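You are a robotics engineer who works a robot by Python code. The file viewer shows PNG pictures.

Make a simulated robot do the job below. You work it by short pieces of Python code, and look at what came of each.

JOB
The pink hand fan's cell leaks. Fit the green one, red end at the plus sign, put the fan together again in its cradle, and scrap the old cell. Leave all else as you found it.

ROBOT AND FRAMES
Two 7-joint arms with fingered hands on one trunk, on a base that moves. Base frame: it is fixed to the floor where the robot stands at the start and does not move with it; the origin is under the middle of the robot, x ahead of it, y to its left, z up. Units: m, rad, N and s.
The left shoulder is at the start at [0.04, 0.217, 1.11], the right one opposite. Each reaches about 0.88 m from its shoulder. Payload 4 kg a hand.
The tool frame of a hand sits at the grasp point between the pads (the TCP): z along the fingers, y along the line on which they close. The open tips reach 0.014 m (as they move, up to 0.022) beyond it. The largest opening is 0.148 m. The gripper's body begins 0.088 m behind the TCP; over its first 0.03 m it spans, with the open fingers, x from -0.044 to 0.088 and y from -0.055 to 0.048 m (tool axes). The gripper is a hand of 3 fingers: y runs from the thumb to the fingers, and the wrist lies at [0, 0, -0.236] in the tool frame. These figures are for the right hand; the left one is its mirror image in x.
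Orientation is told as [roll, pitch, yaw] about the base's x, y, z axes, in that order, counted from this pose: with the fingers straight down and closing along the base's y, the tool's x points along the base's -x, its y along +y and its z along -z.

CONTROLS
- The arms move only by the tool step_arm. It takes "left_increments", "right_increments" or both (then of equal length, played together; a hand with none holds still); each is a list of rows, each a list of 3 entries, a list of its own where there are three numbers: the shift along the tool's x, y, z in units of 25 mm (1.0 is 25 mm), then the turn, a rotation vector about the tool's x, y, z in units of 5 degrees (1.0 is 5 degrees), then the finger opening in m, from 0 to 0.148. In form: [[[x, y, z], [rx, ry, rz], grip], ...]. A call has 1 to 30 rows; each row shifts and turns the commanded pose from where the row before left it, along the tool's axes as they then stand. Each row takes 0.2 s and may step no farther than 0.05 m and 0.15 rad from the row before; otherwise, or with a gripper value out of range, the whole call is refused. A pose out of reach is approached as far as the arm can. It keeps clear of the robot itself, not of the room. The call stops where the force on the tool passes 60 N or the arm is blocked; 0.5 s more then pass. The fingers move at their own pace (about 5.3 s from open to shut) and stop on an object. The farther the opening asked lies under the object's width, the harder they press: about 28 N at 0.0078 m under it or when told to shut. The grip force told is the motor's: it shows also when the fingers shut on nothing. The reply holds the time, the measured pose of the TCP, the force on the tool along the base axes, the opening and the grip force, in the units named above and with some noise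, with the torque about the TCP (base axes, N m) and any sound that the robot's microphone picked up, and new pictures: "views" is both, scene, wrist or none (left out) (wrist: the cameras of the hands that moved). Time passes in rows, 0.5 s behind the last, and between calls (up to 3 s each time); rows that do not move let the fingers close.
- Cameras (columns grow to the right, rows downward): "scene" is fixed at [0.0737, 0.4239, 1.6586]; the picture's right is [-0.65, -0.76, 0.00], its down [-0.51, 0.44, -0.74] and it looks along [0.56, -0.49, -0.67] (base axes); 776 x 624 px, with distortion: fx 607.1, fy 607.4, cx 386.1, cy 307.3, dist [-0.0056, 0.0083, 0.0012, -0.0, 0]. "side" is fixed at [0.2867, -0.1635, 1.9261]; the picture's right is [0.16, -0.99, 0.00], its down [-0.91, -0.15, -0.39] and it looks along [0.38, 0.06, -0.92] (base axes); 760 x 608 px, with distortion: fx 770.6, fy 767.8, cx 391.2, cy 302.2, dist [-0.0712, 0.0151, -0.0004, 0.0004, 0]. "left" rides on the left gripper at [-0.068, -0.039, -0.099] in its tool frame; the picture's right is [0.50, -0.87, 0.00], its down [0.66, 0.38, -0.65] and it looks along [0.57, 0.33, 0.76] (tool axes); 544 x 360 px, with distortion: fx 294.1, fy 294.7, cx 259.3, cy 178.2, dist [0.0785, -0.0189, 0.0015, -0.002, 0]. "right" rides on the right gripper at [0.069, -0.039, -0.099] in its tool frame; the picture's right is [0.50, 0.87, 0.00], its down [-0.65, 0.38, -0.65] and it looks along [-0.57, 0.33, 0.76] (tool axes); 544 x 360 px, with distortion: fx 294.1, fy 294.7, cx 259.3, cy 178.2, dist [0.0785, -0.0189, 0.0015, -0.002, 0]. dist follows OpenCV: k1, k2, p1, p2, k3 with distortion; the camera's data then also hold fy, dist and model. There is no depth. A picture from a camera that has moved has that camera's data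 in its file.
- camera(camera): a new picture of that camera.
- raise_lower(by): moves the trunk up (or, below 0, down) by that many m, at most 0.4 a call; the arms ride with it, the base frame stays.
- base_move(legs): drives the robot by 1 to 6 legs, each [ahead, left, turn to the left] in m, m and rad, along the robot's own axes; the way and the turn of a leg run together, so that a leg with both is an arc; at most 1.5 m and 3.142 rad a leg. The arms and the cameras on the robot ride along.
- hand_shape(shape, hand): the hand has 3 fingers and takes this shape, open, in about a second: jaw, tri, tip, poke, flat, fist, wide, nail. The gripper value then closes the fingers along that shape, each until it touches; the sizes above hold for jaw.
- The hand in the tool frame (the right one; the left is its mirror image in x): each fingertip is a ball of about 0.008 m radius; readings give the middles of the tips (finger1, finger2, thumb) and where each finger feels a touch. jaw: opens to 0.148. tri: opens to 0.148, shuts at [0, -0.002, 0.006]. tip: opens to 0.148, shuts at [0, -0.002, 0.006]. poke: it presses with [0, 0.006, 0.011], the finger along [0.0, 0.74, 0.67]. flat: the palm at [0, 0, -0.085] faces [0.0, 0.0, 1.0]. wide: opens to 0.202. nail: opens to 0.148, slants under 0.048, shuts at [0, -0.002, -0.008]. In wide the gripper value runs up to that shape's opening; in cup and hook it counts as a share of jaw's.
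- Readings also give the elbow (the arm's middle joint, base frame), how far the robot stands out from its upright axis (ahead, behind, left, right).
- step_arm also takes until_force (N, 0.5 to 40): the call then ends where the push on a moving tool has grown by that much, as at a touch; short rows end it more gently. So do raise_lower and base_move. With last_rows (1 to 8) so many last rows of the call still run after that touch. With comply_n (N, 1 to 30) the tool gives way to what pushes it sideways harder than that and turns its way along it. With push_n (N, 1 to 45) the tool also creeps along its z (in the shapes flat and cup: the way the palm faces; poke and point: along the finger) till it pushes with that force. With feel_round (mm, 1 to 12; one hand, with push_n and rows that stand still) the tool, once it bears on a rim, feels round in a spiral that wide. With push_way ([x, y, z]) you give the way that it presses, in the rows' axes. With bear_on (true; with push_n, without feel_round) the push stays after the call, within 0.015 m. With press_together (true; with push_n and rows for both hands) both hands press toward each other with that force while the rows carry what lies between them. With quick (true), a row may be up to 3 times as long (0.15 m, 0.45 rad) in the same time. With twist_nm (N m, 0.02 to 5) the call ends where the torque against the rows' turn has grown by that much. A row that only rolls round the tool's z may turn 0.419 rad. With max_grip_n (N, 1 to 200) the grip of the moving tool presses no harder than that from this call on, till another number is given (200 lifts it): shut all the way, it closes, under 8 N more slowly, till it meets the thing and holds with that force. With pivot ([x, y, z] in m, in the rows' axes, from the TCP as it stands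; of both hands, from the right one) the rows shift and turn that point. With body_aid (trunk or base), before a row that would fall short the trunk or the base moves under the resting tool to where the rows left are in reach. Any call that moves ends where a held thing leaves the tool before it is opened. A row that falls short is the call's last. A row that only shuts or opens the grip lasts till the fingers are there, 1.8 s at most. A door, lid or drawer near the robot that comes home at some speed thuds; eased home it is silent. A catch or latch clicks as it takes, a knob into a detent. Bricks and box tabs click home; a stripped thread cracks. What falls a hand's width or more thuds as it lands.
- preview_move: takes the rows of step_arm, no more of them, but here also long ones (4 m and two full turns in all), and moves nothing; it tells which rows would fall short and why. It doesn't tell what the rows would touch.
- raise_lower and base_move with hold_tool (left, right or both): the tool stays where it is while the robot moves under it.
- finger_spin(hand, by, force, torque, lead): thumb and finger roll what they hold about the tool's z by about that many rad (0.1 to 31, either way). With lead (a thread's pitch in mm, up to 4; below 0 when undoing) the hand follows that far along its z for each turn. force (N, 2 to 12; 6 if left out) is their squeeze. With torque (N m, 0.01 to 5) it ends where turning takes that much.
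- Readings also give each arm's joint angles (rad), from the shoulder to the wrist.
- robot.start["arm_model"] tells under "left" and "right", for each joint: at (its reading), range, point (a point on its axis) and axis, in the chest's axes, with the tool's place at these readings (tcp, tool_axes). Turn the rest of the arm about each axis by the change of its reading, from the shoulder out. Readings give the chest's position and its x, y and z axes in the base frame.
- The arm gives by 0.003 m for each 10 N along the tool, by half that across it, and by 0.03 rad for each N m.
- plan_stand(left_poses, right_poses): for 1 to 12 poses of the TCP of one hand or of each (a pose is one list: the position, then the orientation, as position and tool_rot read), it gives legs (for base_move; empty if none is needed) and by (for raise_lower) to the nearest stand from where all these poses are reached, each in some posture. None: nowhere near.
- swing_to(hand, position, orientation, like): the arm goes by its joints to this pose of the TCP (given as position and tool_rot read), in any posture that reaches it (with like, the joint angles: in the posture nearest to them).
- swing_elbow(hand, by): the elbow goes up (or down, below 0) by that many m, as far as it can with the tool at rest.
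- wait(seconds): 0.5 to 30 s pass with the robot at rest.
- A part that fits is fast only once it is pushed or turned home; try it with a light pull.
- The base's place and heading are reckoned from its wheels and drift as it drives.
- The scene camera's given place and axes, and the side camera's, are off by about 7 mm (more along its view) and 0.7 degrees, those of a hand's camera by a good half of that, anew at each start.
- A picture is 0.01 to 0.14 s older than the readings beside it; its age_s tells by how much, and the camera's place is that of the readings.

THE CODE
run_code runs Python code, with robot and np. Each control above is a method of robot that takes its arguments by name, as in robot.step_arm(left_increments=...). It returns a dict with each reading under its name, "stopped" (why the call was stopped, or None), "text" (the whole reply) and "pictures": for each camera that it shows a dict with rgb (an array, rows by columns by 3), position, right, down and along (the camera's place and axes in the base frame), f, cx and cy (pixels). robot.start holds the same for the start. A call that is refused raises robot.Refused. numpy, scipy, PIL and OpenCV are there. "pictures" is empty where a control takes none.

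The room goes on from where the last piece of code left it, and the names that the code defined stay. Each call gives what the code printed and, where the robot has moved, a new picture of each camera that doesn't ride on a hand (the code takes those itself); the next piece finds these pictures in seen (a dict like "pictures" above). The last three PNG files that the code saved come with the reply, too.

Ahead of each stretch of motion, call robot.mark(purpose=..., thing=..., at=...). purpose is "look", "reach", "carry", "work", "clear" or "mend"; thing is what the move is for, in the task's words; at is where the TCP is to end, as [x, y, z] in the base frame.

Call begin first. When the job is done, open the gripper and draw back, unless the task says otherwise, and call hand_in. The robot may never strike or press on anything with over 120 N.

Request:
begin()

```text
The code runs in /workdir/runs/start0.
time: 0.0
left_position: [0.5123, -0.0638, 0.9787]
left_tool_rot: [0.003, 0.002, 0.0]
left_contact_force: [-0.4, -0.2, 0.5]
left_moment: [-0.01, 0.0, 0.0]
left_grip_width: 0.1478
left_grasp_force: 0.0
left_shape: jaw
left_fingertips: [[-0.0711, 0.0408, 0.0058], [0.0714, 0.0413, 0.006], [0.0005, -0.0822, 0.0056]]
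left_joint angles: [1.878, 0.014, -1.71, 1.279, -1.831, 1.857, -0.923]
left_elbow: [0.39, 0.192, 1.2179]
right_position: [0.1647, -0.5877, 0.9693]
right_tool_rot: [0.001, 0.001, 0.0]
right_contact_force: [0.9, 0.7, 0.2]
right_moment: [0.03, 0.02, -0.01]
right_grip_width: 0.1479
right_grasp_force: 0.0
right_shape: jaw
right_fingertips: [[0.0707, 0.0407, 0.0065], [-0.0708, 0.0408, 0.0069], [-0.0001, -0.082, 0.0061]]
right_joint angles: [1.772, 0.41, 1.319, 2.018, 0.663, 2.018, -1.559]
right_elbow: [0.354, -0.3905, 1.1795]
trunk travel left (down, up): [-0.28, 0.225]
robot x, y, heading: [0.001, 0.001, 0.003]
stands out: [0.607, 0.276, 0.276, 0.679]
chest position: [0.0045, -0.0026, 1.1104]
chest axes: [[1.0, 0.0, -0.0043], [0.0, 1.0, 0.0021], [0.0043, -0.0021, 1.0]]
at 0 s; pictures: scene, side
```

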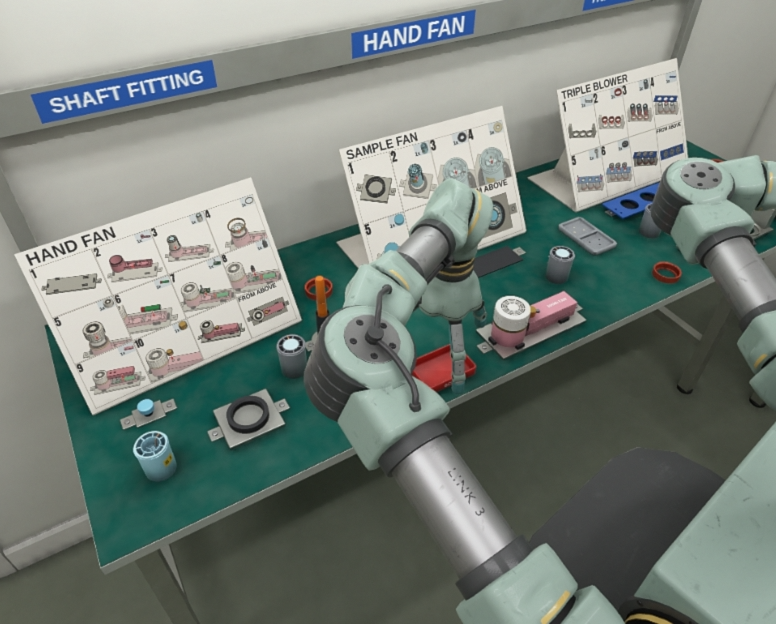

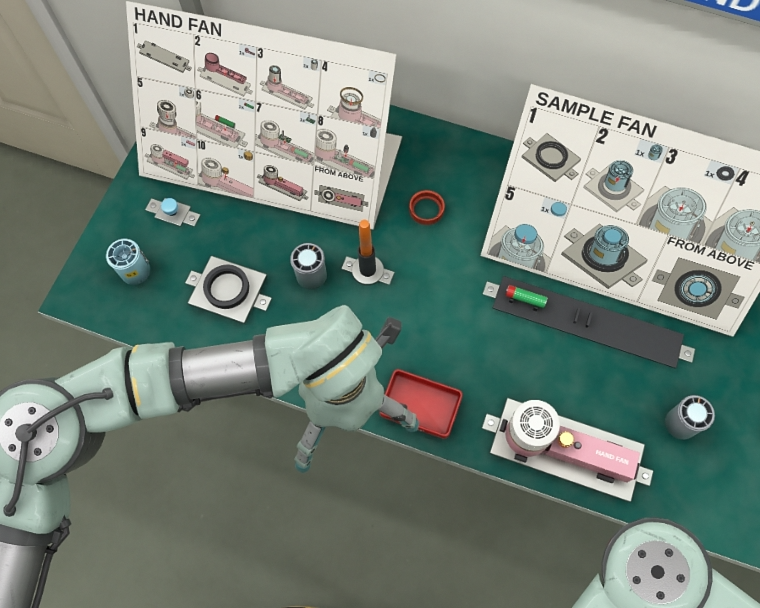

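```python
from PIL import Image
import cv2
print(robot.start.keys())
print(robot.start['text'])
P=robot.start['pictures']
for k,v in P.items():
    print(k,{a:b for a,b in v.items() if a!='rgb'})
def crop(pic,box,s,name):
    im=Image.fromarray(pic['rgb'] if isinstance(pic,dict) else pic).crop(box)
    im=im.resize((int(im.width*s),int(im.height*s)),Image.BICUBIC); im.save(name)
crop(P['side'],(115,0,415,240),4.5,'a.png')
crop(P['side'],(470,370,670,510),6,'b.png')
crop(P['scene'],(10,170,310,420),4.5,'c.png')
print(robot.start['arm_model'])
```

```text
dict_keys(['stopped', 'text', 'time', 'left_position', 'left_tool_rot', 'left_contact_force', 'left_moment', 'left_grip_width', 'left_grasp_force', 'left_shape', 'left_fingertips', 'left_joint angles', 'left_elbow', 'right_position', 'right_tool_rot', 'right_contact_force', 'right_moment', 'right_grip_width', 'right_grasp_force', 'right_shape', 'right_fingertips', 'right_joint angles', 'right_elbow', 'trunk travel left (down, up)', 'robot x, y, heading', 'stands out', 'chest position', 'chest axes', 'pictures', 'arm_model'])
time: 0.0
left_position: [0.5123, -0.0638, 0.9787]
left_tool_rot: [0.003, 0.002, 0.0]
left_contact_force: [-0.4, -0.2, 0.5]
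left_moment: [-0.01, 0.0, 0.0]
left_grip_width: 0.1478
left_grasp_force: 0.0
left_shape: jaw
left_fingertips: [[-0.0711, 0.0408, 0.0058], [0.0714, 0.0413, 0.006], [0.0005, -0.0822, 0.0056]]
left_joint angles: [1.878, 0.014, -1.71, 1.279, -1.831, 1.857, -0.923]
left_elbow: [0.39, 0.192, 1.2179]
right_position: [0.1647, -0.5877, 0.9693]
right_tool_rot: [0.001, 0.001, 0.0]
right_contact_force: [0.9, 0.7, 0.2]
right_moment: [0.03, 0.02, -0.01]
right_grip_width: 0.1479
right_grasp_force: 0.0
right_shape: jaw
right_fingertips: [[0.0707, 0.0407, 0.0065], [-0.0708, 0.0408, 0.0069], [-0.0001, -0.082, 0.0061]]
right_joint angles: [1.772, 0.41, 1.319, 2.018, 0.663, 2.018, -1.559]
right_elbow: [0.354, -0.3905, 1.1795]
trunk travel left (down, up): [-0.28, 0.225]
robot x, y, heading: [0.001, 0.001, 0.003]
stands out: [0.607, 0.276, 0.276, 0.679]
chest position: [0.0045, -0.0026, 1.1104]
chest axes: [[1.0, 0.0, -0.0043], [0.0, 1.0, 0.0021], [0.0043, -0.0021, 1.0]]
scene {'position': array([0.0737, 0.4239, 1.6586]), 'right': array([-0.6547, -0.7559,  0.    ]), 'down': array([-0.5059,  0.4381, -0.7431]), 'along': array([ 0.5617, -0.4865, -0.6692]), 'f': 607.1, 'cx': 386.1, 'cy': 307.3, 'fy': 607.4, 'dist': array([-0.0056,  0.0083,  0.0012, -0.    ,  0.    ]), 'model': 'radial', 'age_s': 0.094}
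right {'position': array([ 0.0966, -0.627 ,  1.0693]), 'right': array([-0.5003,  0.8659,  0.0017]), 'down': array([0.6559, 0.3776, 0.6537]), 'along': array([ 0.5654,  0.3281, -0.7567]), 'f': 294.1, 'cx': 259.3, 'cy': 178.2, 'fy': 294.7, 'dist': array([ 0.0785, -0.0189,  0.0015, -0.002 ,  0.    ]), 'model': 'radial', 'age_s': 0.094}
left {'position': array([ 0.5812, -0.1031,  1.0762]), 'right': array([-5.016e-01, -8.651e-01, -1.000e-04]), 'down': array([-0.6544,  0.3794,  0.6541]), 'along': array([-0.5658,  0.3283, -0.7564]), 'f': 294.1, 'cx': 259.3, 'cy': 178.2, 'fy': 294.7, 'dist': array([ 0.0785, -0.0189,  0.0015, -0.002 ,  0.    ]), 'model': 'radial', 'age_s': 0.09}
side {'position': array([ 0.2867, -0.1635,  1.9261]), 'right': array([ 0.1585, -0.9874,  0.    ]), 'down': array([-0.9108, -0.1463, -0.386 ]), 'along': array([ 0.3811,  0.0612, -0.9225]), 'f': 770.6, 'cx': 391.2, 'cy': 302.2, 'fy': 767.8, 'dist': array([-0.0712,  0.0151, -0.0004,  0.0004,  0.    ]), 'model': 'radial', 'age_s': 0.081}
{'left': {'at': [1.87745, 0.01414, -1.71007, 1.27933, -1.83102, 1.85738, -0.92258], 'range': [[-1.15192, 2.96706], [-0.40143, 2.56563], [-2.56563, 2.56563], [0.03491, 2.51327], [-2.86234, 2.86234], [-2.86234, 2.86234], [-3.00197, 3.00197]], 'point': [[0.0352, 0.1487, 0.0007], [0.0352, 0.2189, 0.0005], [0.1395, 0.2205, 0.034], [0.3846, 0.1945, 0.1085], [0.4406, 0.1195, 0.1154], [0.5023, -0.0589, 0.1093], [0.5027, -0.0591, 0.0543]], 'axis': [[0.0, -1.0, 0.0021], [-0.3059, 0.002, 0.9521], [-0.952, -0.0147, -0.3059], [0.3011, 0.1368, -0.9437], [-0.327, 0.9445, 0.0326], [0.5189, 0.6919, 0.502], [-0.0077, 0.0032, 1.0]], 'slides': [False, False, False, False, False, False, False], 'tcp': [0.5041, -0.0597, -0.1264], 'tool_axes': [[-1.0, 0.0, -0.0077], [0.0, 1.0, -0.0032], [0.0077, -0.0032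, -1.0]]}, 'right': {'at': [1.77099, 0.40998, 1.31912, 2.0169, 0.66235, 2.0183, -1.55945], 'range': [[-1.15192, 2.96706], [-0.40143, 2.56563], [-2.56563, 2.56563], [0.03491, 2.51327], [-2.86234, 2.86234], [-2.86234, 2.86234], [-3.00197, 3.00197]], 'point': [[0.0352, -0.1441, 0.0013], [0.0352, -0.2143, 0.0014], [0.1336, -0.2579, 0.0219], [0.3503, -0.3864, 0.0748], [0.3003, -0.4646, 0.0883], [0.1541, -0.5835, 0.1015], [0.1545, -0.5836, 0.0465]], 'axis': [[0.0, -1.0, 0.0021], [0.203, -0.002, -0.9792], [0.898, -0.3982, 0.187], [0.0994, -0.2305, -0.968], [-0.7741, -0.6291, 0.0703], [0.0136, -0.8674, -0.4975], [0.0076, -0.003, -1.0]], 'slides': [False, False, False, False, False, False, False], 'tcp': [0.1559, -0.5842, -0.1341], 'tool_axes': [[-1.0, 0.0, -0.0076], [0.0001, 1.0, -0.003], [0.0076, -0.003, -1.0]]}}
at 0 s; pictures: a.png, b.png, c.png
```

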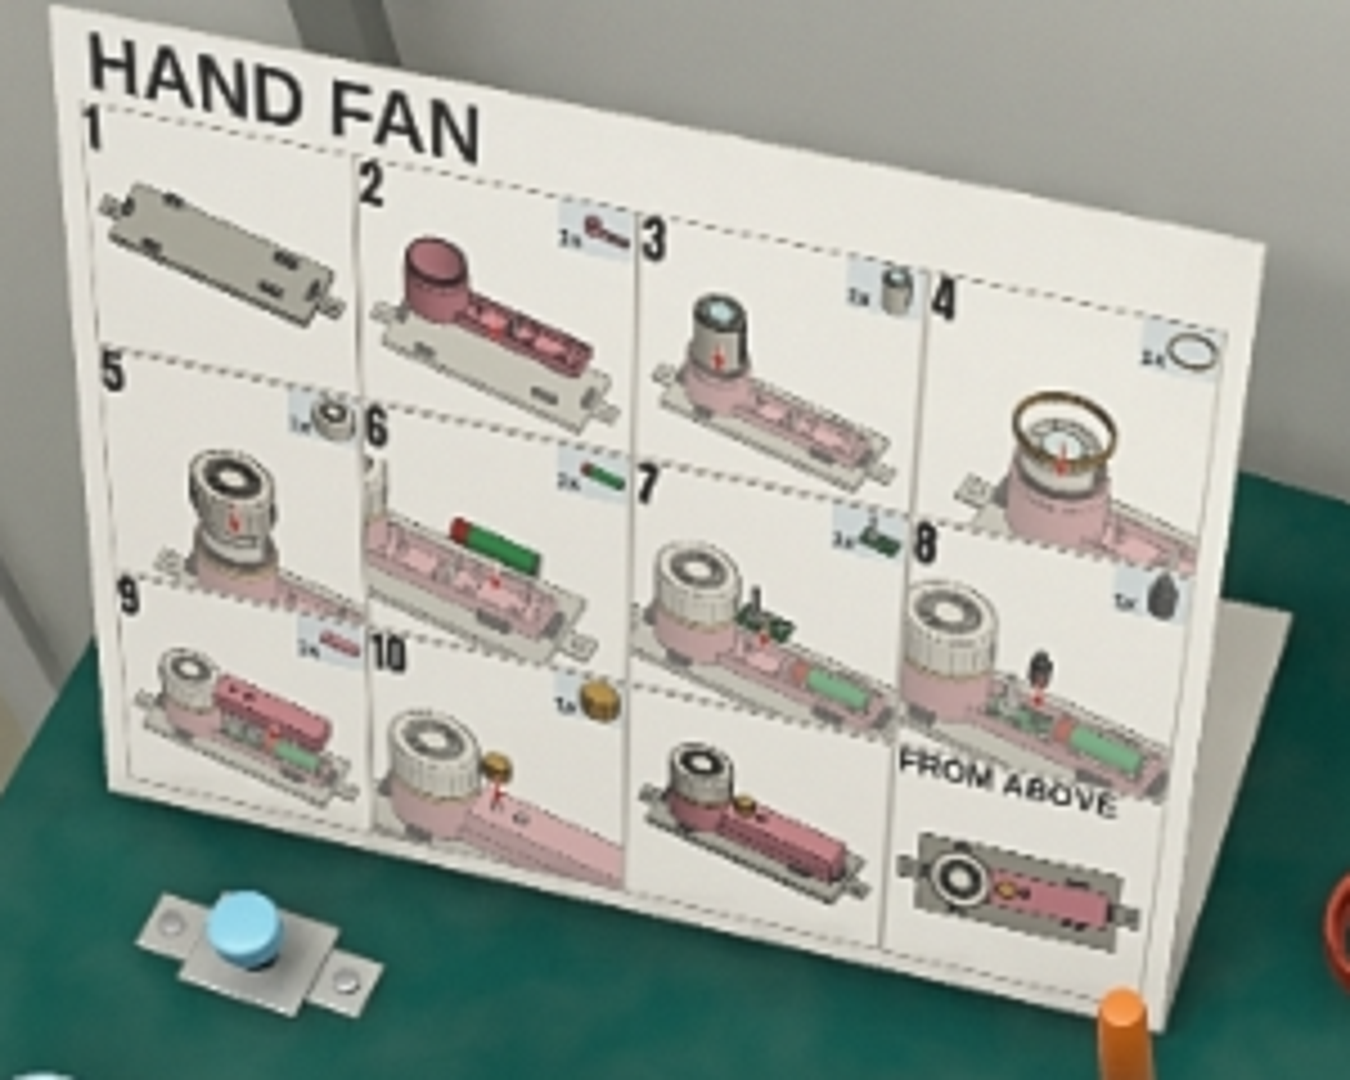

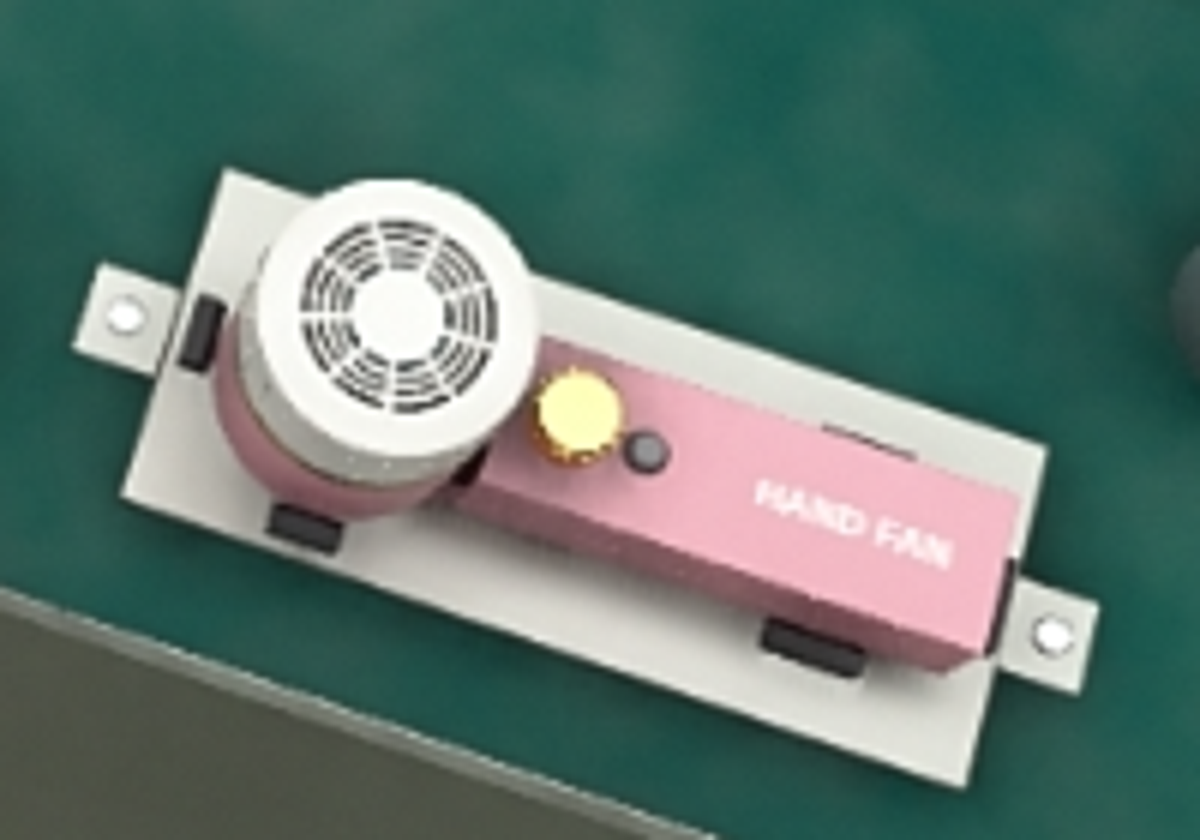

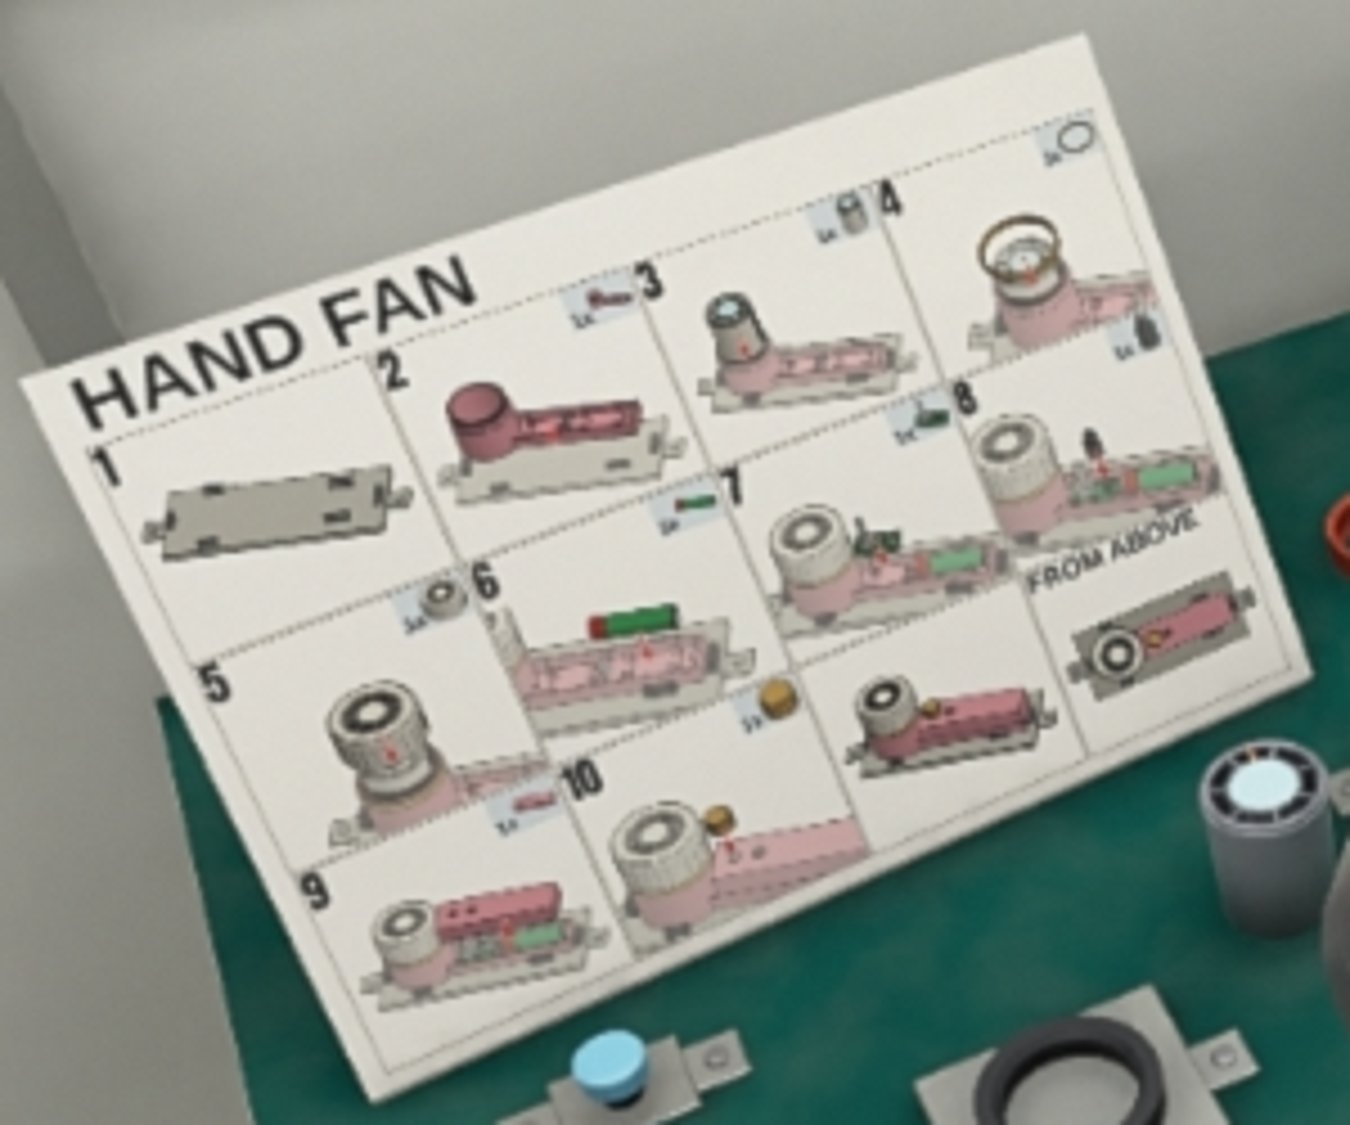

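```python
def avg(cam,n=6):
    ims=[];p=None
    for i in range(n):
        r=robot.camera(camera=cam); p=r['pictures'][cam]; ims.append(p['rgb'].astype(float))
    p=dict(p); p['rgb']=np.clip(np.mean(ims,0)+.5,0,255).astype(np.uint8); return p
S0=avg('side',8); C0=avg('scene',8)
crop(S0,(470,250,730,390),5,'a.png')
crop(C0,(440,190,740,380),4.5,'b.png')
crop(S0,(270,170,490,450),4,'c.png')
```

```text
at 0 s; pictures: a.png, b.png, c.png
```

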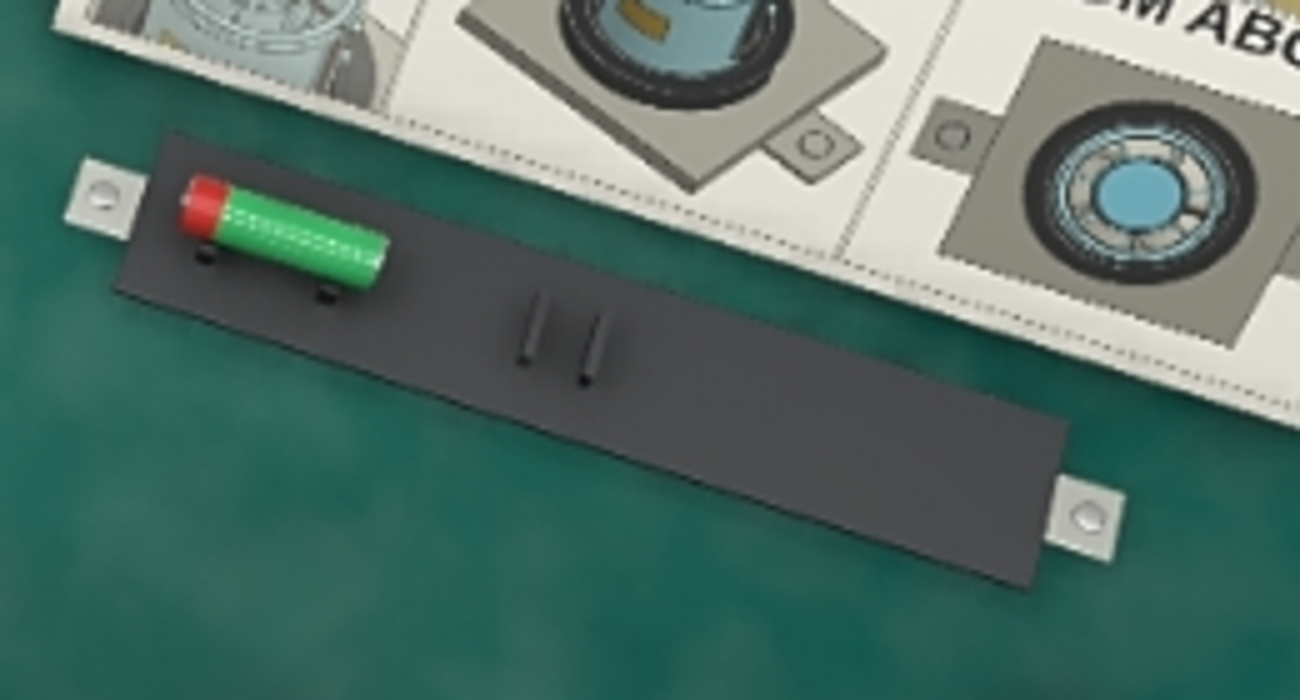

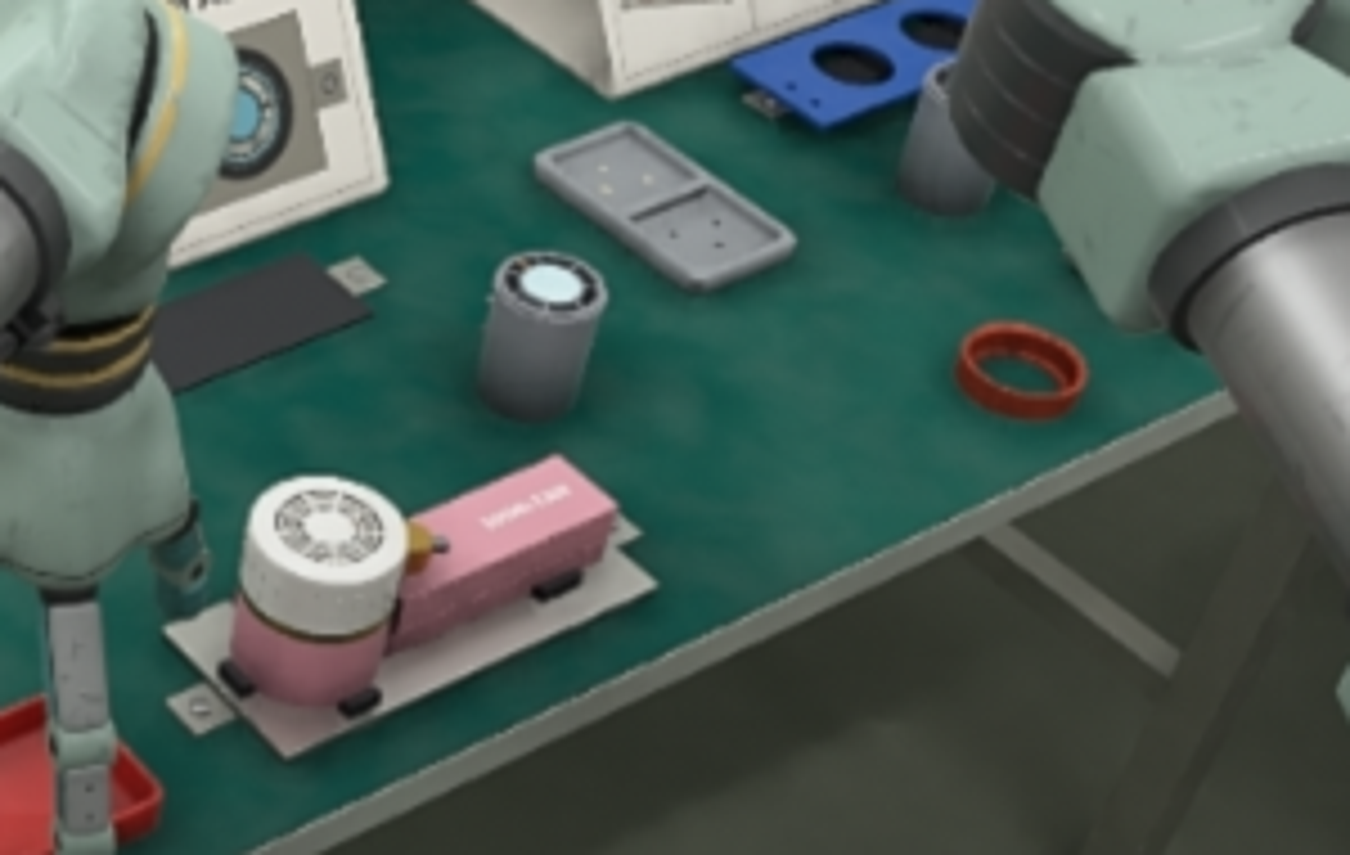

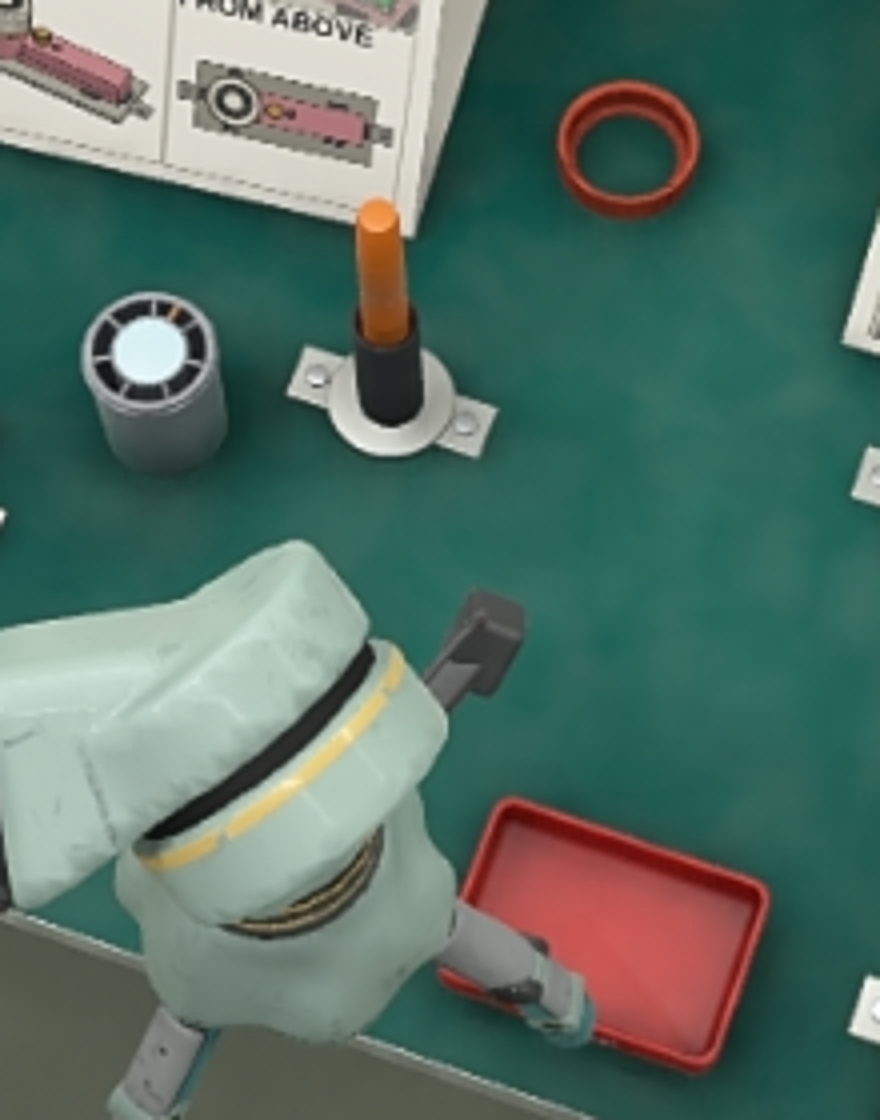

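```python
L0=avg('left',3); R0=avg('right',3)
crop(L0,(0,0,544,360),2,'a.png');crop(R0,(0,0,544,360),2,'b.png')
crop(C0,(470,280,600,370),9,'c.png')
```

```text
at 0 s; pictures: a.png, b.png, c.png
```

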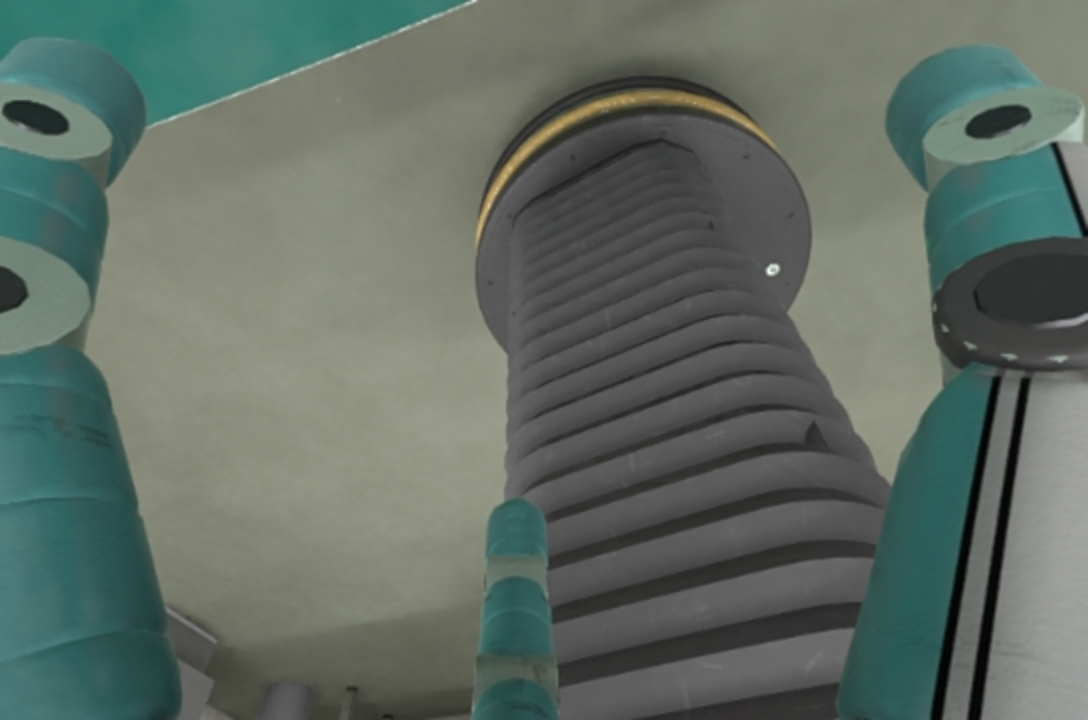

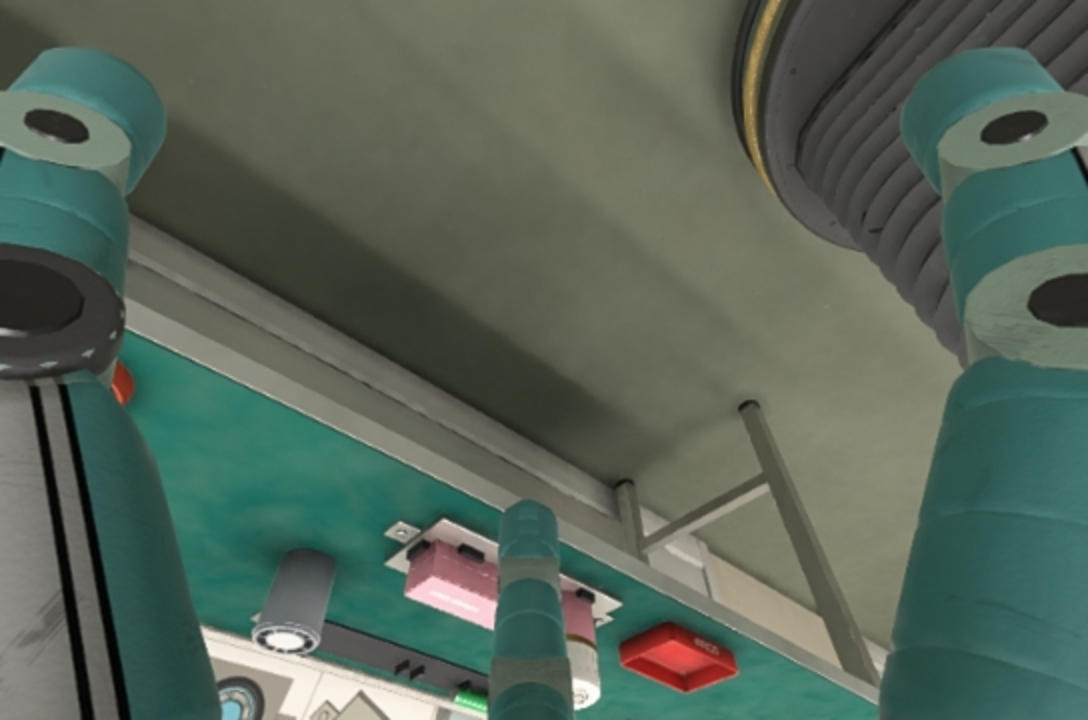

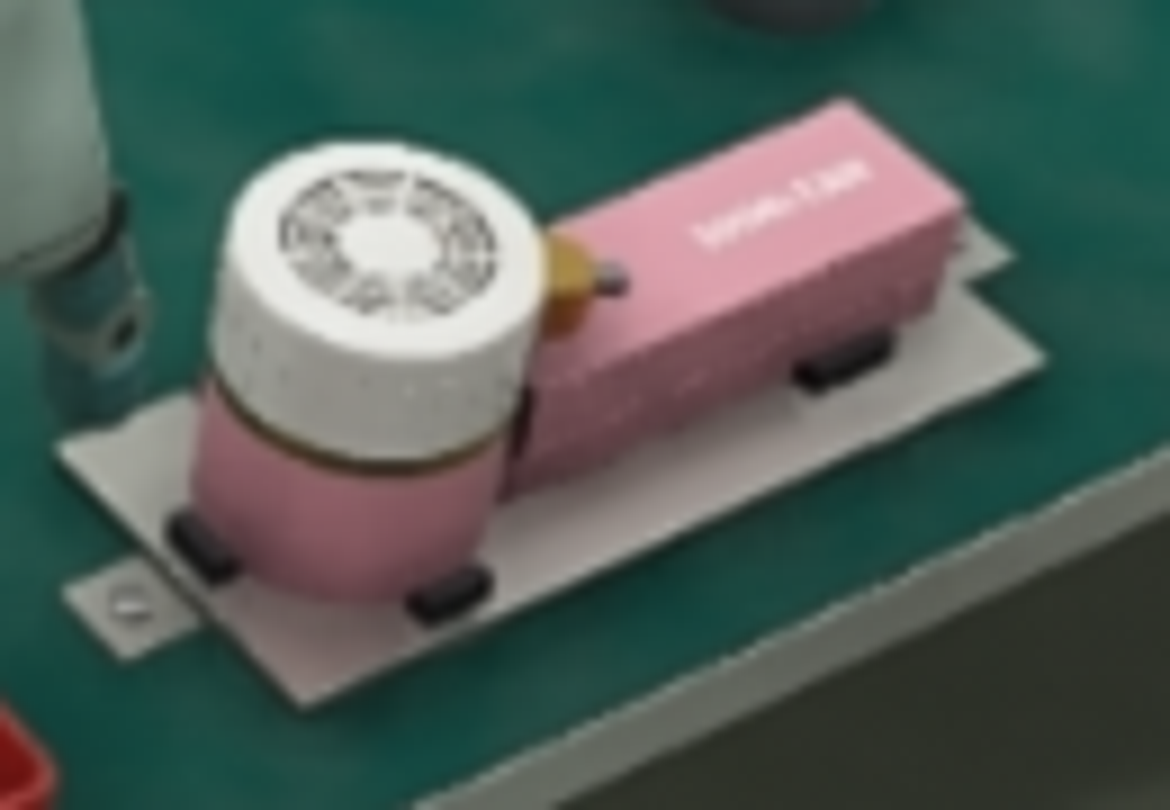

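```python
from scipy.spatial.transform import Rotation as Rot
from scipy.optimize import least_squares
np.set_printoptions(precision=4,suppress=True,linewidth=160)
def KD(p): return np.array([[p['f'],0,p['cx']],[0,p.get('fy',p['f']),p['cy']],[0,0,1.]]),np.array(p['dist'],float)
def RC(p):
    M=np.array([p['right'],p['down'],p['along']],float); u,s,vt=np.linalg.svd(M); return u@vt
def ray(p,uv):
    K,D=KD(p); x=cv2.undistortPointsIter(np.array([[uv]],float),K,D,None,None,(3,50,1e-9))[0,0]
    d=RC(p).T@np.array([x[0],x[1],1]); return np.array(p['position'],float),d/np.linalg.norm(d)
def onz(p,uv,z):
    o,d=ray(p,uv); return o+d*(z-o[2])/d[2]
def proj(p,X):
    K,D=KD(p); X=np.atleast_2d(np.array(X,float)); Xc=(X-p['position'])@RC(p).T
    return cv2.projectPoints(Xc,np.zeros(3),np.zeros(3),K,D)[0][:,0]
def tri(obs):
    A=np.zeros((3,3));b=np.zeros(3)
    for p,uv in obs:
        o,d=ray(p,uv);M=np.eye(3)-np.outer(d,d);A+=M;b+=M@o
    X=np.linalg.solve(A,b)
    return X,[np.round(proj(p,X)[0]-uv,1) for p,uv in obs]
def un(box,s): return lambda x,y:(box[0]+x/s-.5,box[1]+y/s-.5)
s=un((470,370),6); c=un((470,280),9); r_=un((0,0),2)
pts={'plate_nl':(s(121,495),c(303,711),r_(622,604)),'plate_nr':(s(966,788),c(1047,357),r_(444,518)),'plate_fl':(s(226,167),c(54,450),None),
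'boltL':(s(124,315),c(130,606),None),'head':(s(399,316),c(388,245),None),'lid_fr':(s(1018,494),c(843,96),r_(405,594)),'lid_nr':(s(978,653),c(966,203),None),'button':(s(647,451),c(610,274),None),'knob':(s(580,409),c(549,260),None),
'motor':((697,411),un((440,190),4.5)(549,283),r_(286,639))}
for k,(a,b,cc) in pts.items():
    print(k,*tri([(S0,a),(C0,b)]))
    if cc: print('    3:',*tri([(S0,a),(C0,b),(R0,cc)]))
im=Image.fromarray(R0['rgb']).crop((110,240,390,360)).rotate(180); im.resize((1400,600),Image.BICUBIC).save('a.png')
```

```text
plate_nl [ 0.5348 -0.2702  0.8045] [array([0.5, 1.8]), array([-1.3, -0.6])]
    3: [ 0.5328 -0.2698  0.7962] [array([-0.7,  4.2]), array([-1.2,  3.1]), array([-3.8,  4.1])]
plate_nr [ 0.494  -0.4776  0.8099] [array([0.6, 1.9]), array([-1.3, -0.5])]
    3: [ 0.4924 -0.479   0.7979] [array([-0.9,  4.4]), array([-1.5,  3.8]), array([-6. ,  5.7])]
plate_fl [ 0.6212 -0.2863  0.8082] [array([0.3, 1.2]), array([-0.8, -0.4])]
boltL [ 0.58   -0.2658  0.8043] [array([0.4, 1.6]), array([-1.1, -0.5])]
head [ 0.5684 -0.3211  0.8854] [array([0.5, 1.6]), array([-1.1, -0.5])]
lid_fr [ 0.558  -0.4759  0.8474] [array([0.5, 1.7]), array([-1.2, -0.5])]
    3: [ 0.5585 -0.4792  0.8317] [array([-0.5,  3.9]), array([-1.9,  4.5]), array([-6.1,  6.5])]
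lid_nr [ 0.519  -0.4691  0.8449] [array([0.6, 2.1]), array([-1.4, -0.5])]
button [ 0.5551 -0.3882  0.8465] [array([0.5, 1.8]), array([-1.2, -0.5])]
knob [ 0.5595 -0.3693  0.8589] [array([0.5, 1.8]), array([-1.3, -0.5])]
motor [ 0.6227 -0.5484  0.8723] [array([0.6, 1.8]), array([-1.1, -0.5])]
    3: [ 0.6244 -0.5513  0.8566] [array([-1.4,  3.7]), array([-2.3,  4.5]), array([-8.1,  7.4])]
at 0 s; pictures: a.png
```

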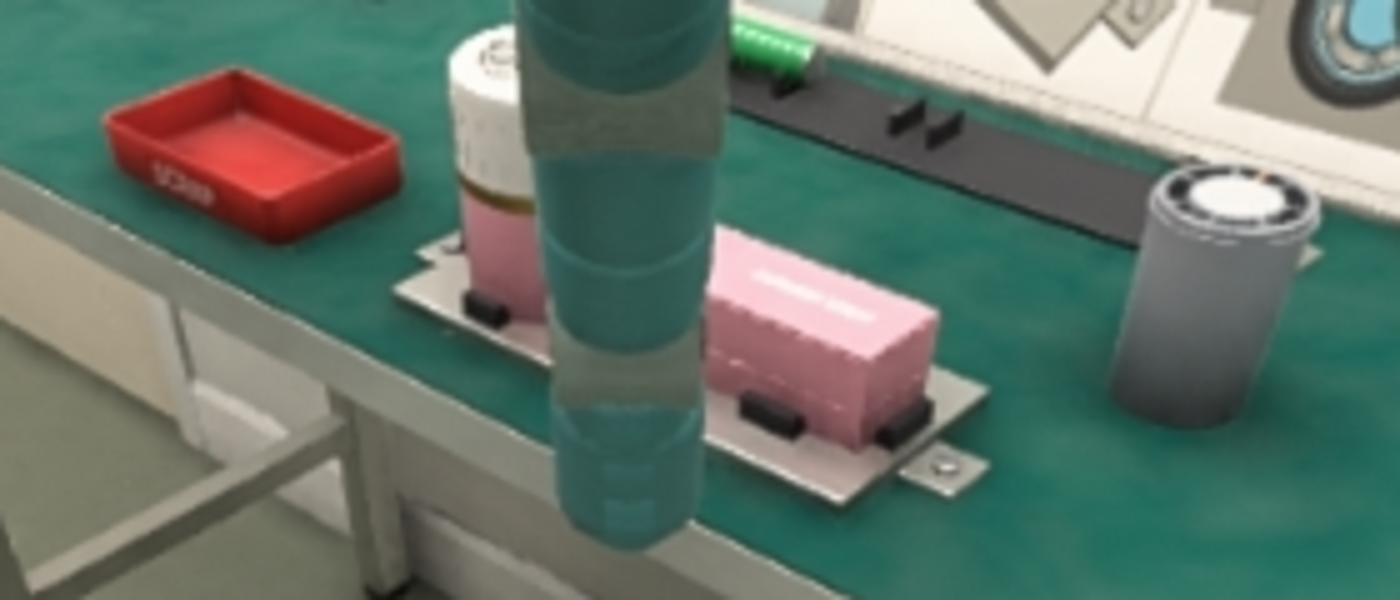

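```python
h=un((470,250),5)
for k,uv,z in [('cell+',h(188,203),.825),('cell-',h(383,263),.825),('rib1',h(535,322),.815),('rib2',h(597,344),.815),('m_fl',h(166,130),.806),('m_nl',h(115,288),.806),('m_fr',h(1070,424),.806),('m_nr',h(1030,587),.806),('tray',(421,404),.81),('edge1',(38,312),.802),('edge2',(589,510),.802),('board l',(482,256),.802),('board r',(733,335),.802),('tool',(368,268),.806)]:
    print(k,onz(S0,uv,z))
AM=robot.start['arm_model']
def fk(hand,q):
    m=AM[hand];T=np.eye(4);P=[]
    for i in range(7):
        a=np.array(m['axis'][i]);a=a/np.linalg.norm(a);p=np.array(m['point'][i])
        P.append((T@np.r_[p,1])[:3])
        R=Rot.from_rotvec(a*(q[i]-m['at'][i])).as_matrix();Ti=np.eye(4);Ti[:3,:3]=R;Ti[:3,3]=p-R@p;T=T@Ti
    return (T@np.r_[m['tcp'],1])[:3],T[:3,:3]@np.array(m['tool_axes']).T,np.array(P)
print(fk('right',[1.57,0,0,.035,0,0,0]))
y0=-.194
print(robot.plan_stand(right_poses=[[.56,-.37,.85,0,0,y0],[.55,-.42,.83,0,0,y0+1.57],[.77,-.3,.82,0,0,y0+1.57],[.59,-.17,.83,0,0,y0+1.57],[.73,-.48,.82,0,0,y0+1.57]])['text'])
crop(S0,(190,80,385,225),7,'a.png')
crop(C0,(80,250,300,400),6,'b.png')
```

```text
cell+ [ 0.7906 -0.2659  0.825 ]
cell- [ 0.7799 -0.328   0.825 ]
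rib1 [ 0.7719 -0.3782  0.815 ]
rib2 [ 0.7676 -0.3979  0.815 ]
m_fl [ 0.8237 -0.2581  0.806 ]
m_nl [ 0.7664 -0.2479  0.806 ]
m_fr [ 0.7679 -0.5491  0.806 ]
m_nr [ 0.7118 -0.5376  0.806 ]
tray [ 0.5919 -0.1594  0.81  ]
edge1 [0.6447 0.4653 0.802 ]
edge2 [ 0.4761 -0.4201  0.802 ]
board l [ 0.8551 -0.2216  0.802 ]
board r [ 0.7808 -0.6291  0.802 ]
tool [ 0.8025 -0.0429  0.806 ]
(array([ 0.9145, -0.2142,  0.0224]), array([[-0.    , -0.0385,  0.9993],
       [ 1.    ,  0.0021,  0.0001],
       [-0.0022,  0.9993,  0.0385]]), array([[ 0.0352, -0.1441,  0.0013],
       [ 0.0352, -0.2143,  0.0014],
       [ 0.1448, -0.2143,  0.0018],
       [ 0.4003, -0.2142,  0.0327],
       [ 0.4903, -0.2142,  0.0061],
       [ 0.679 , -0.2143,  0.0134],
       [ 0.734 , -0.2142,  0.0155]]))
legs: [[0.225, -0.075, 0.0]]
by: 0.0
at 0 s; pictures: scene, side, a.png, b.png
```

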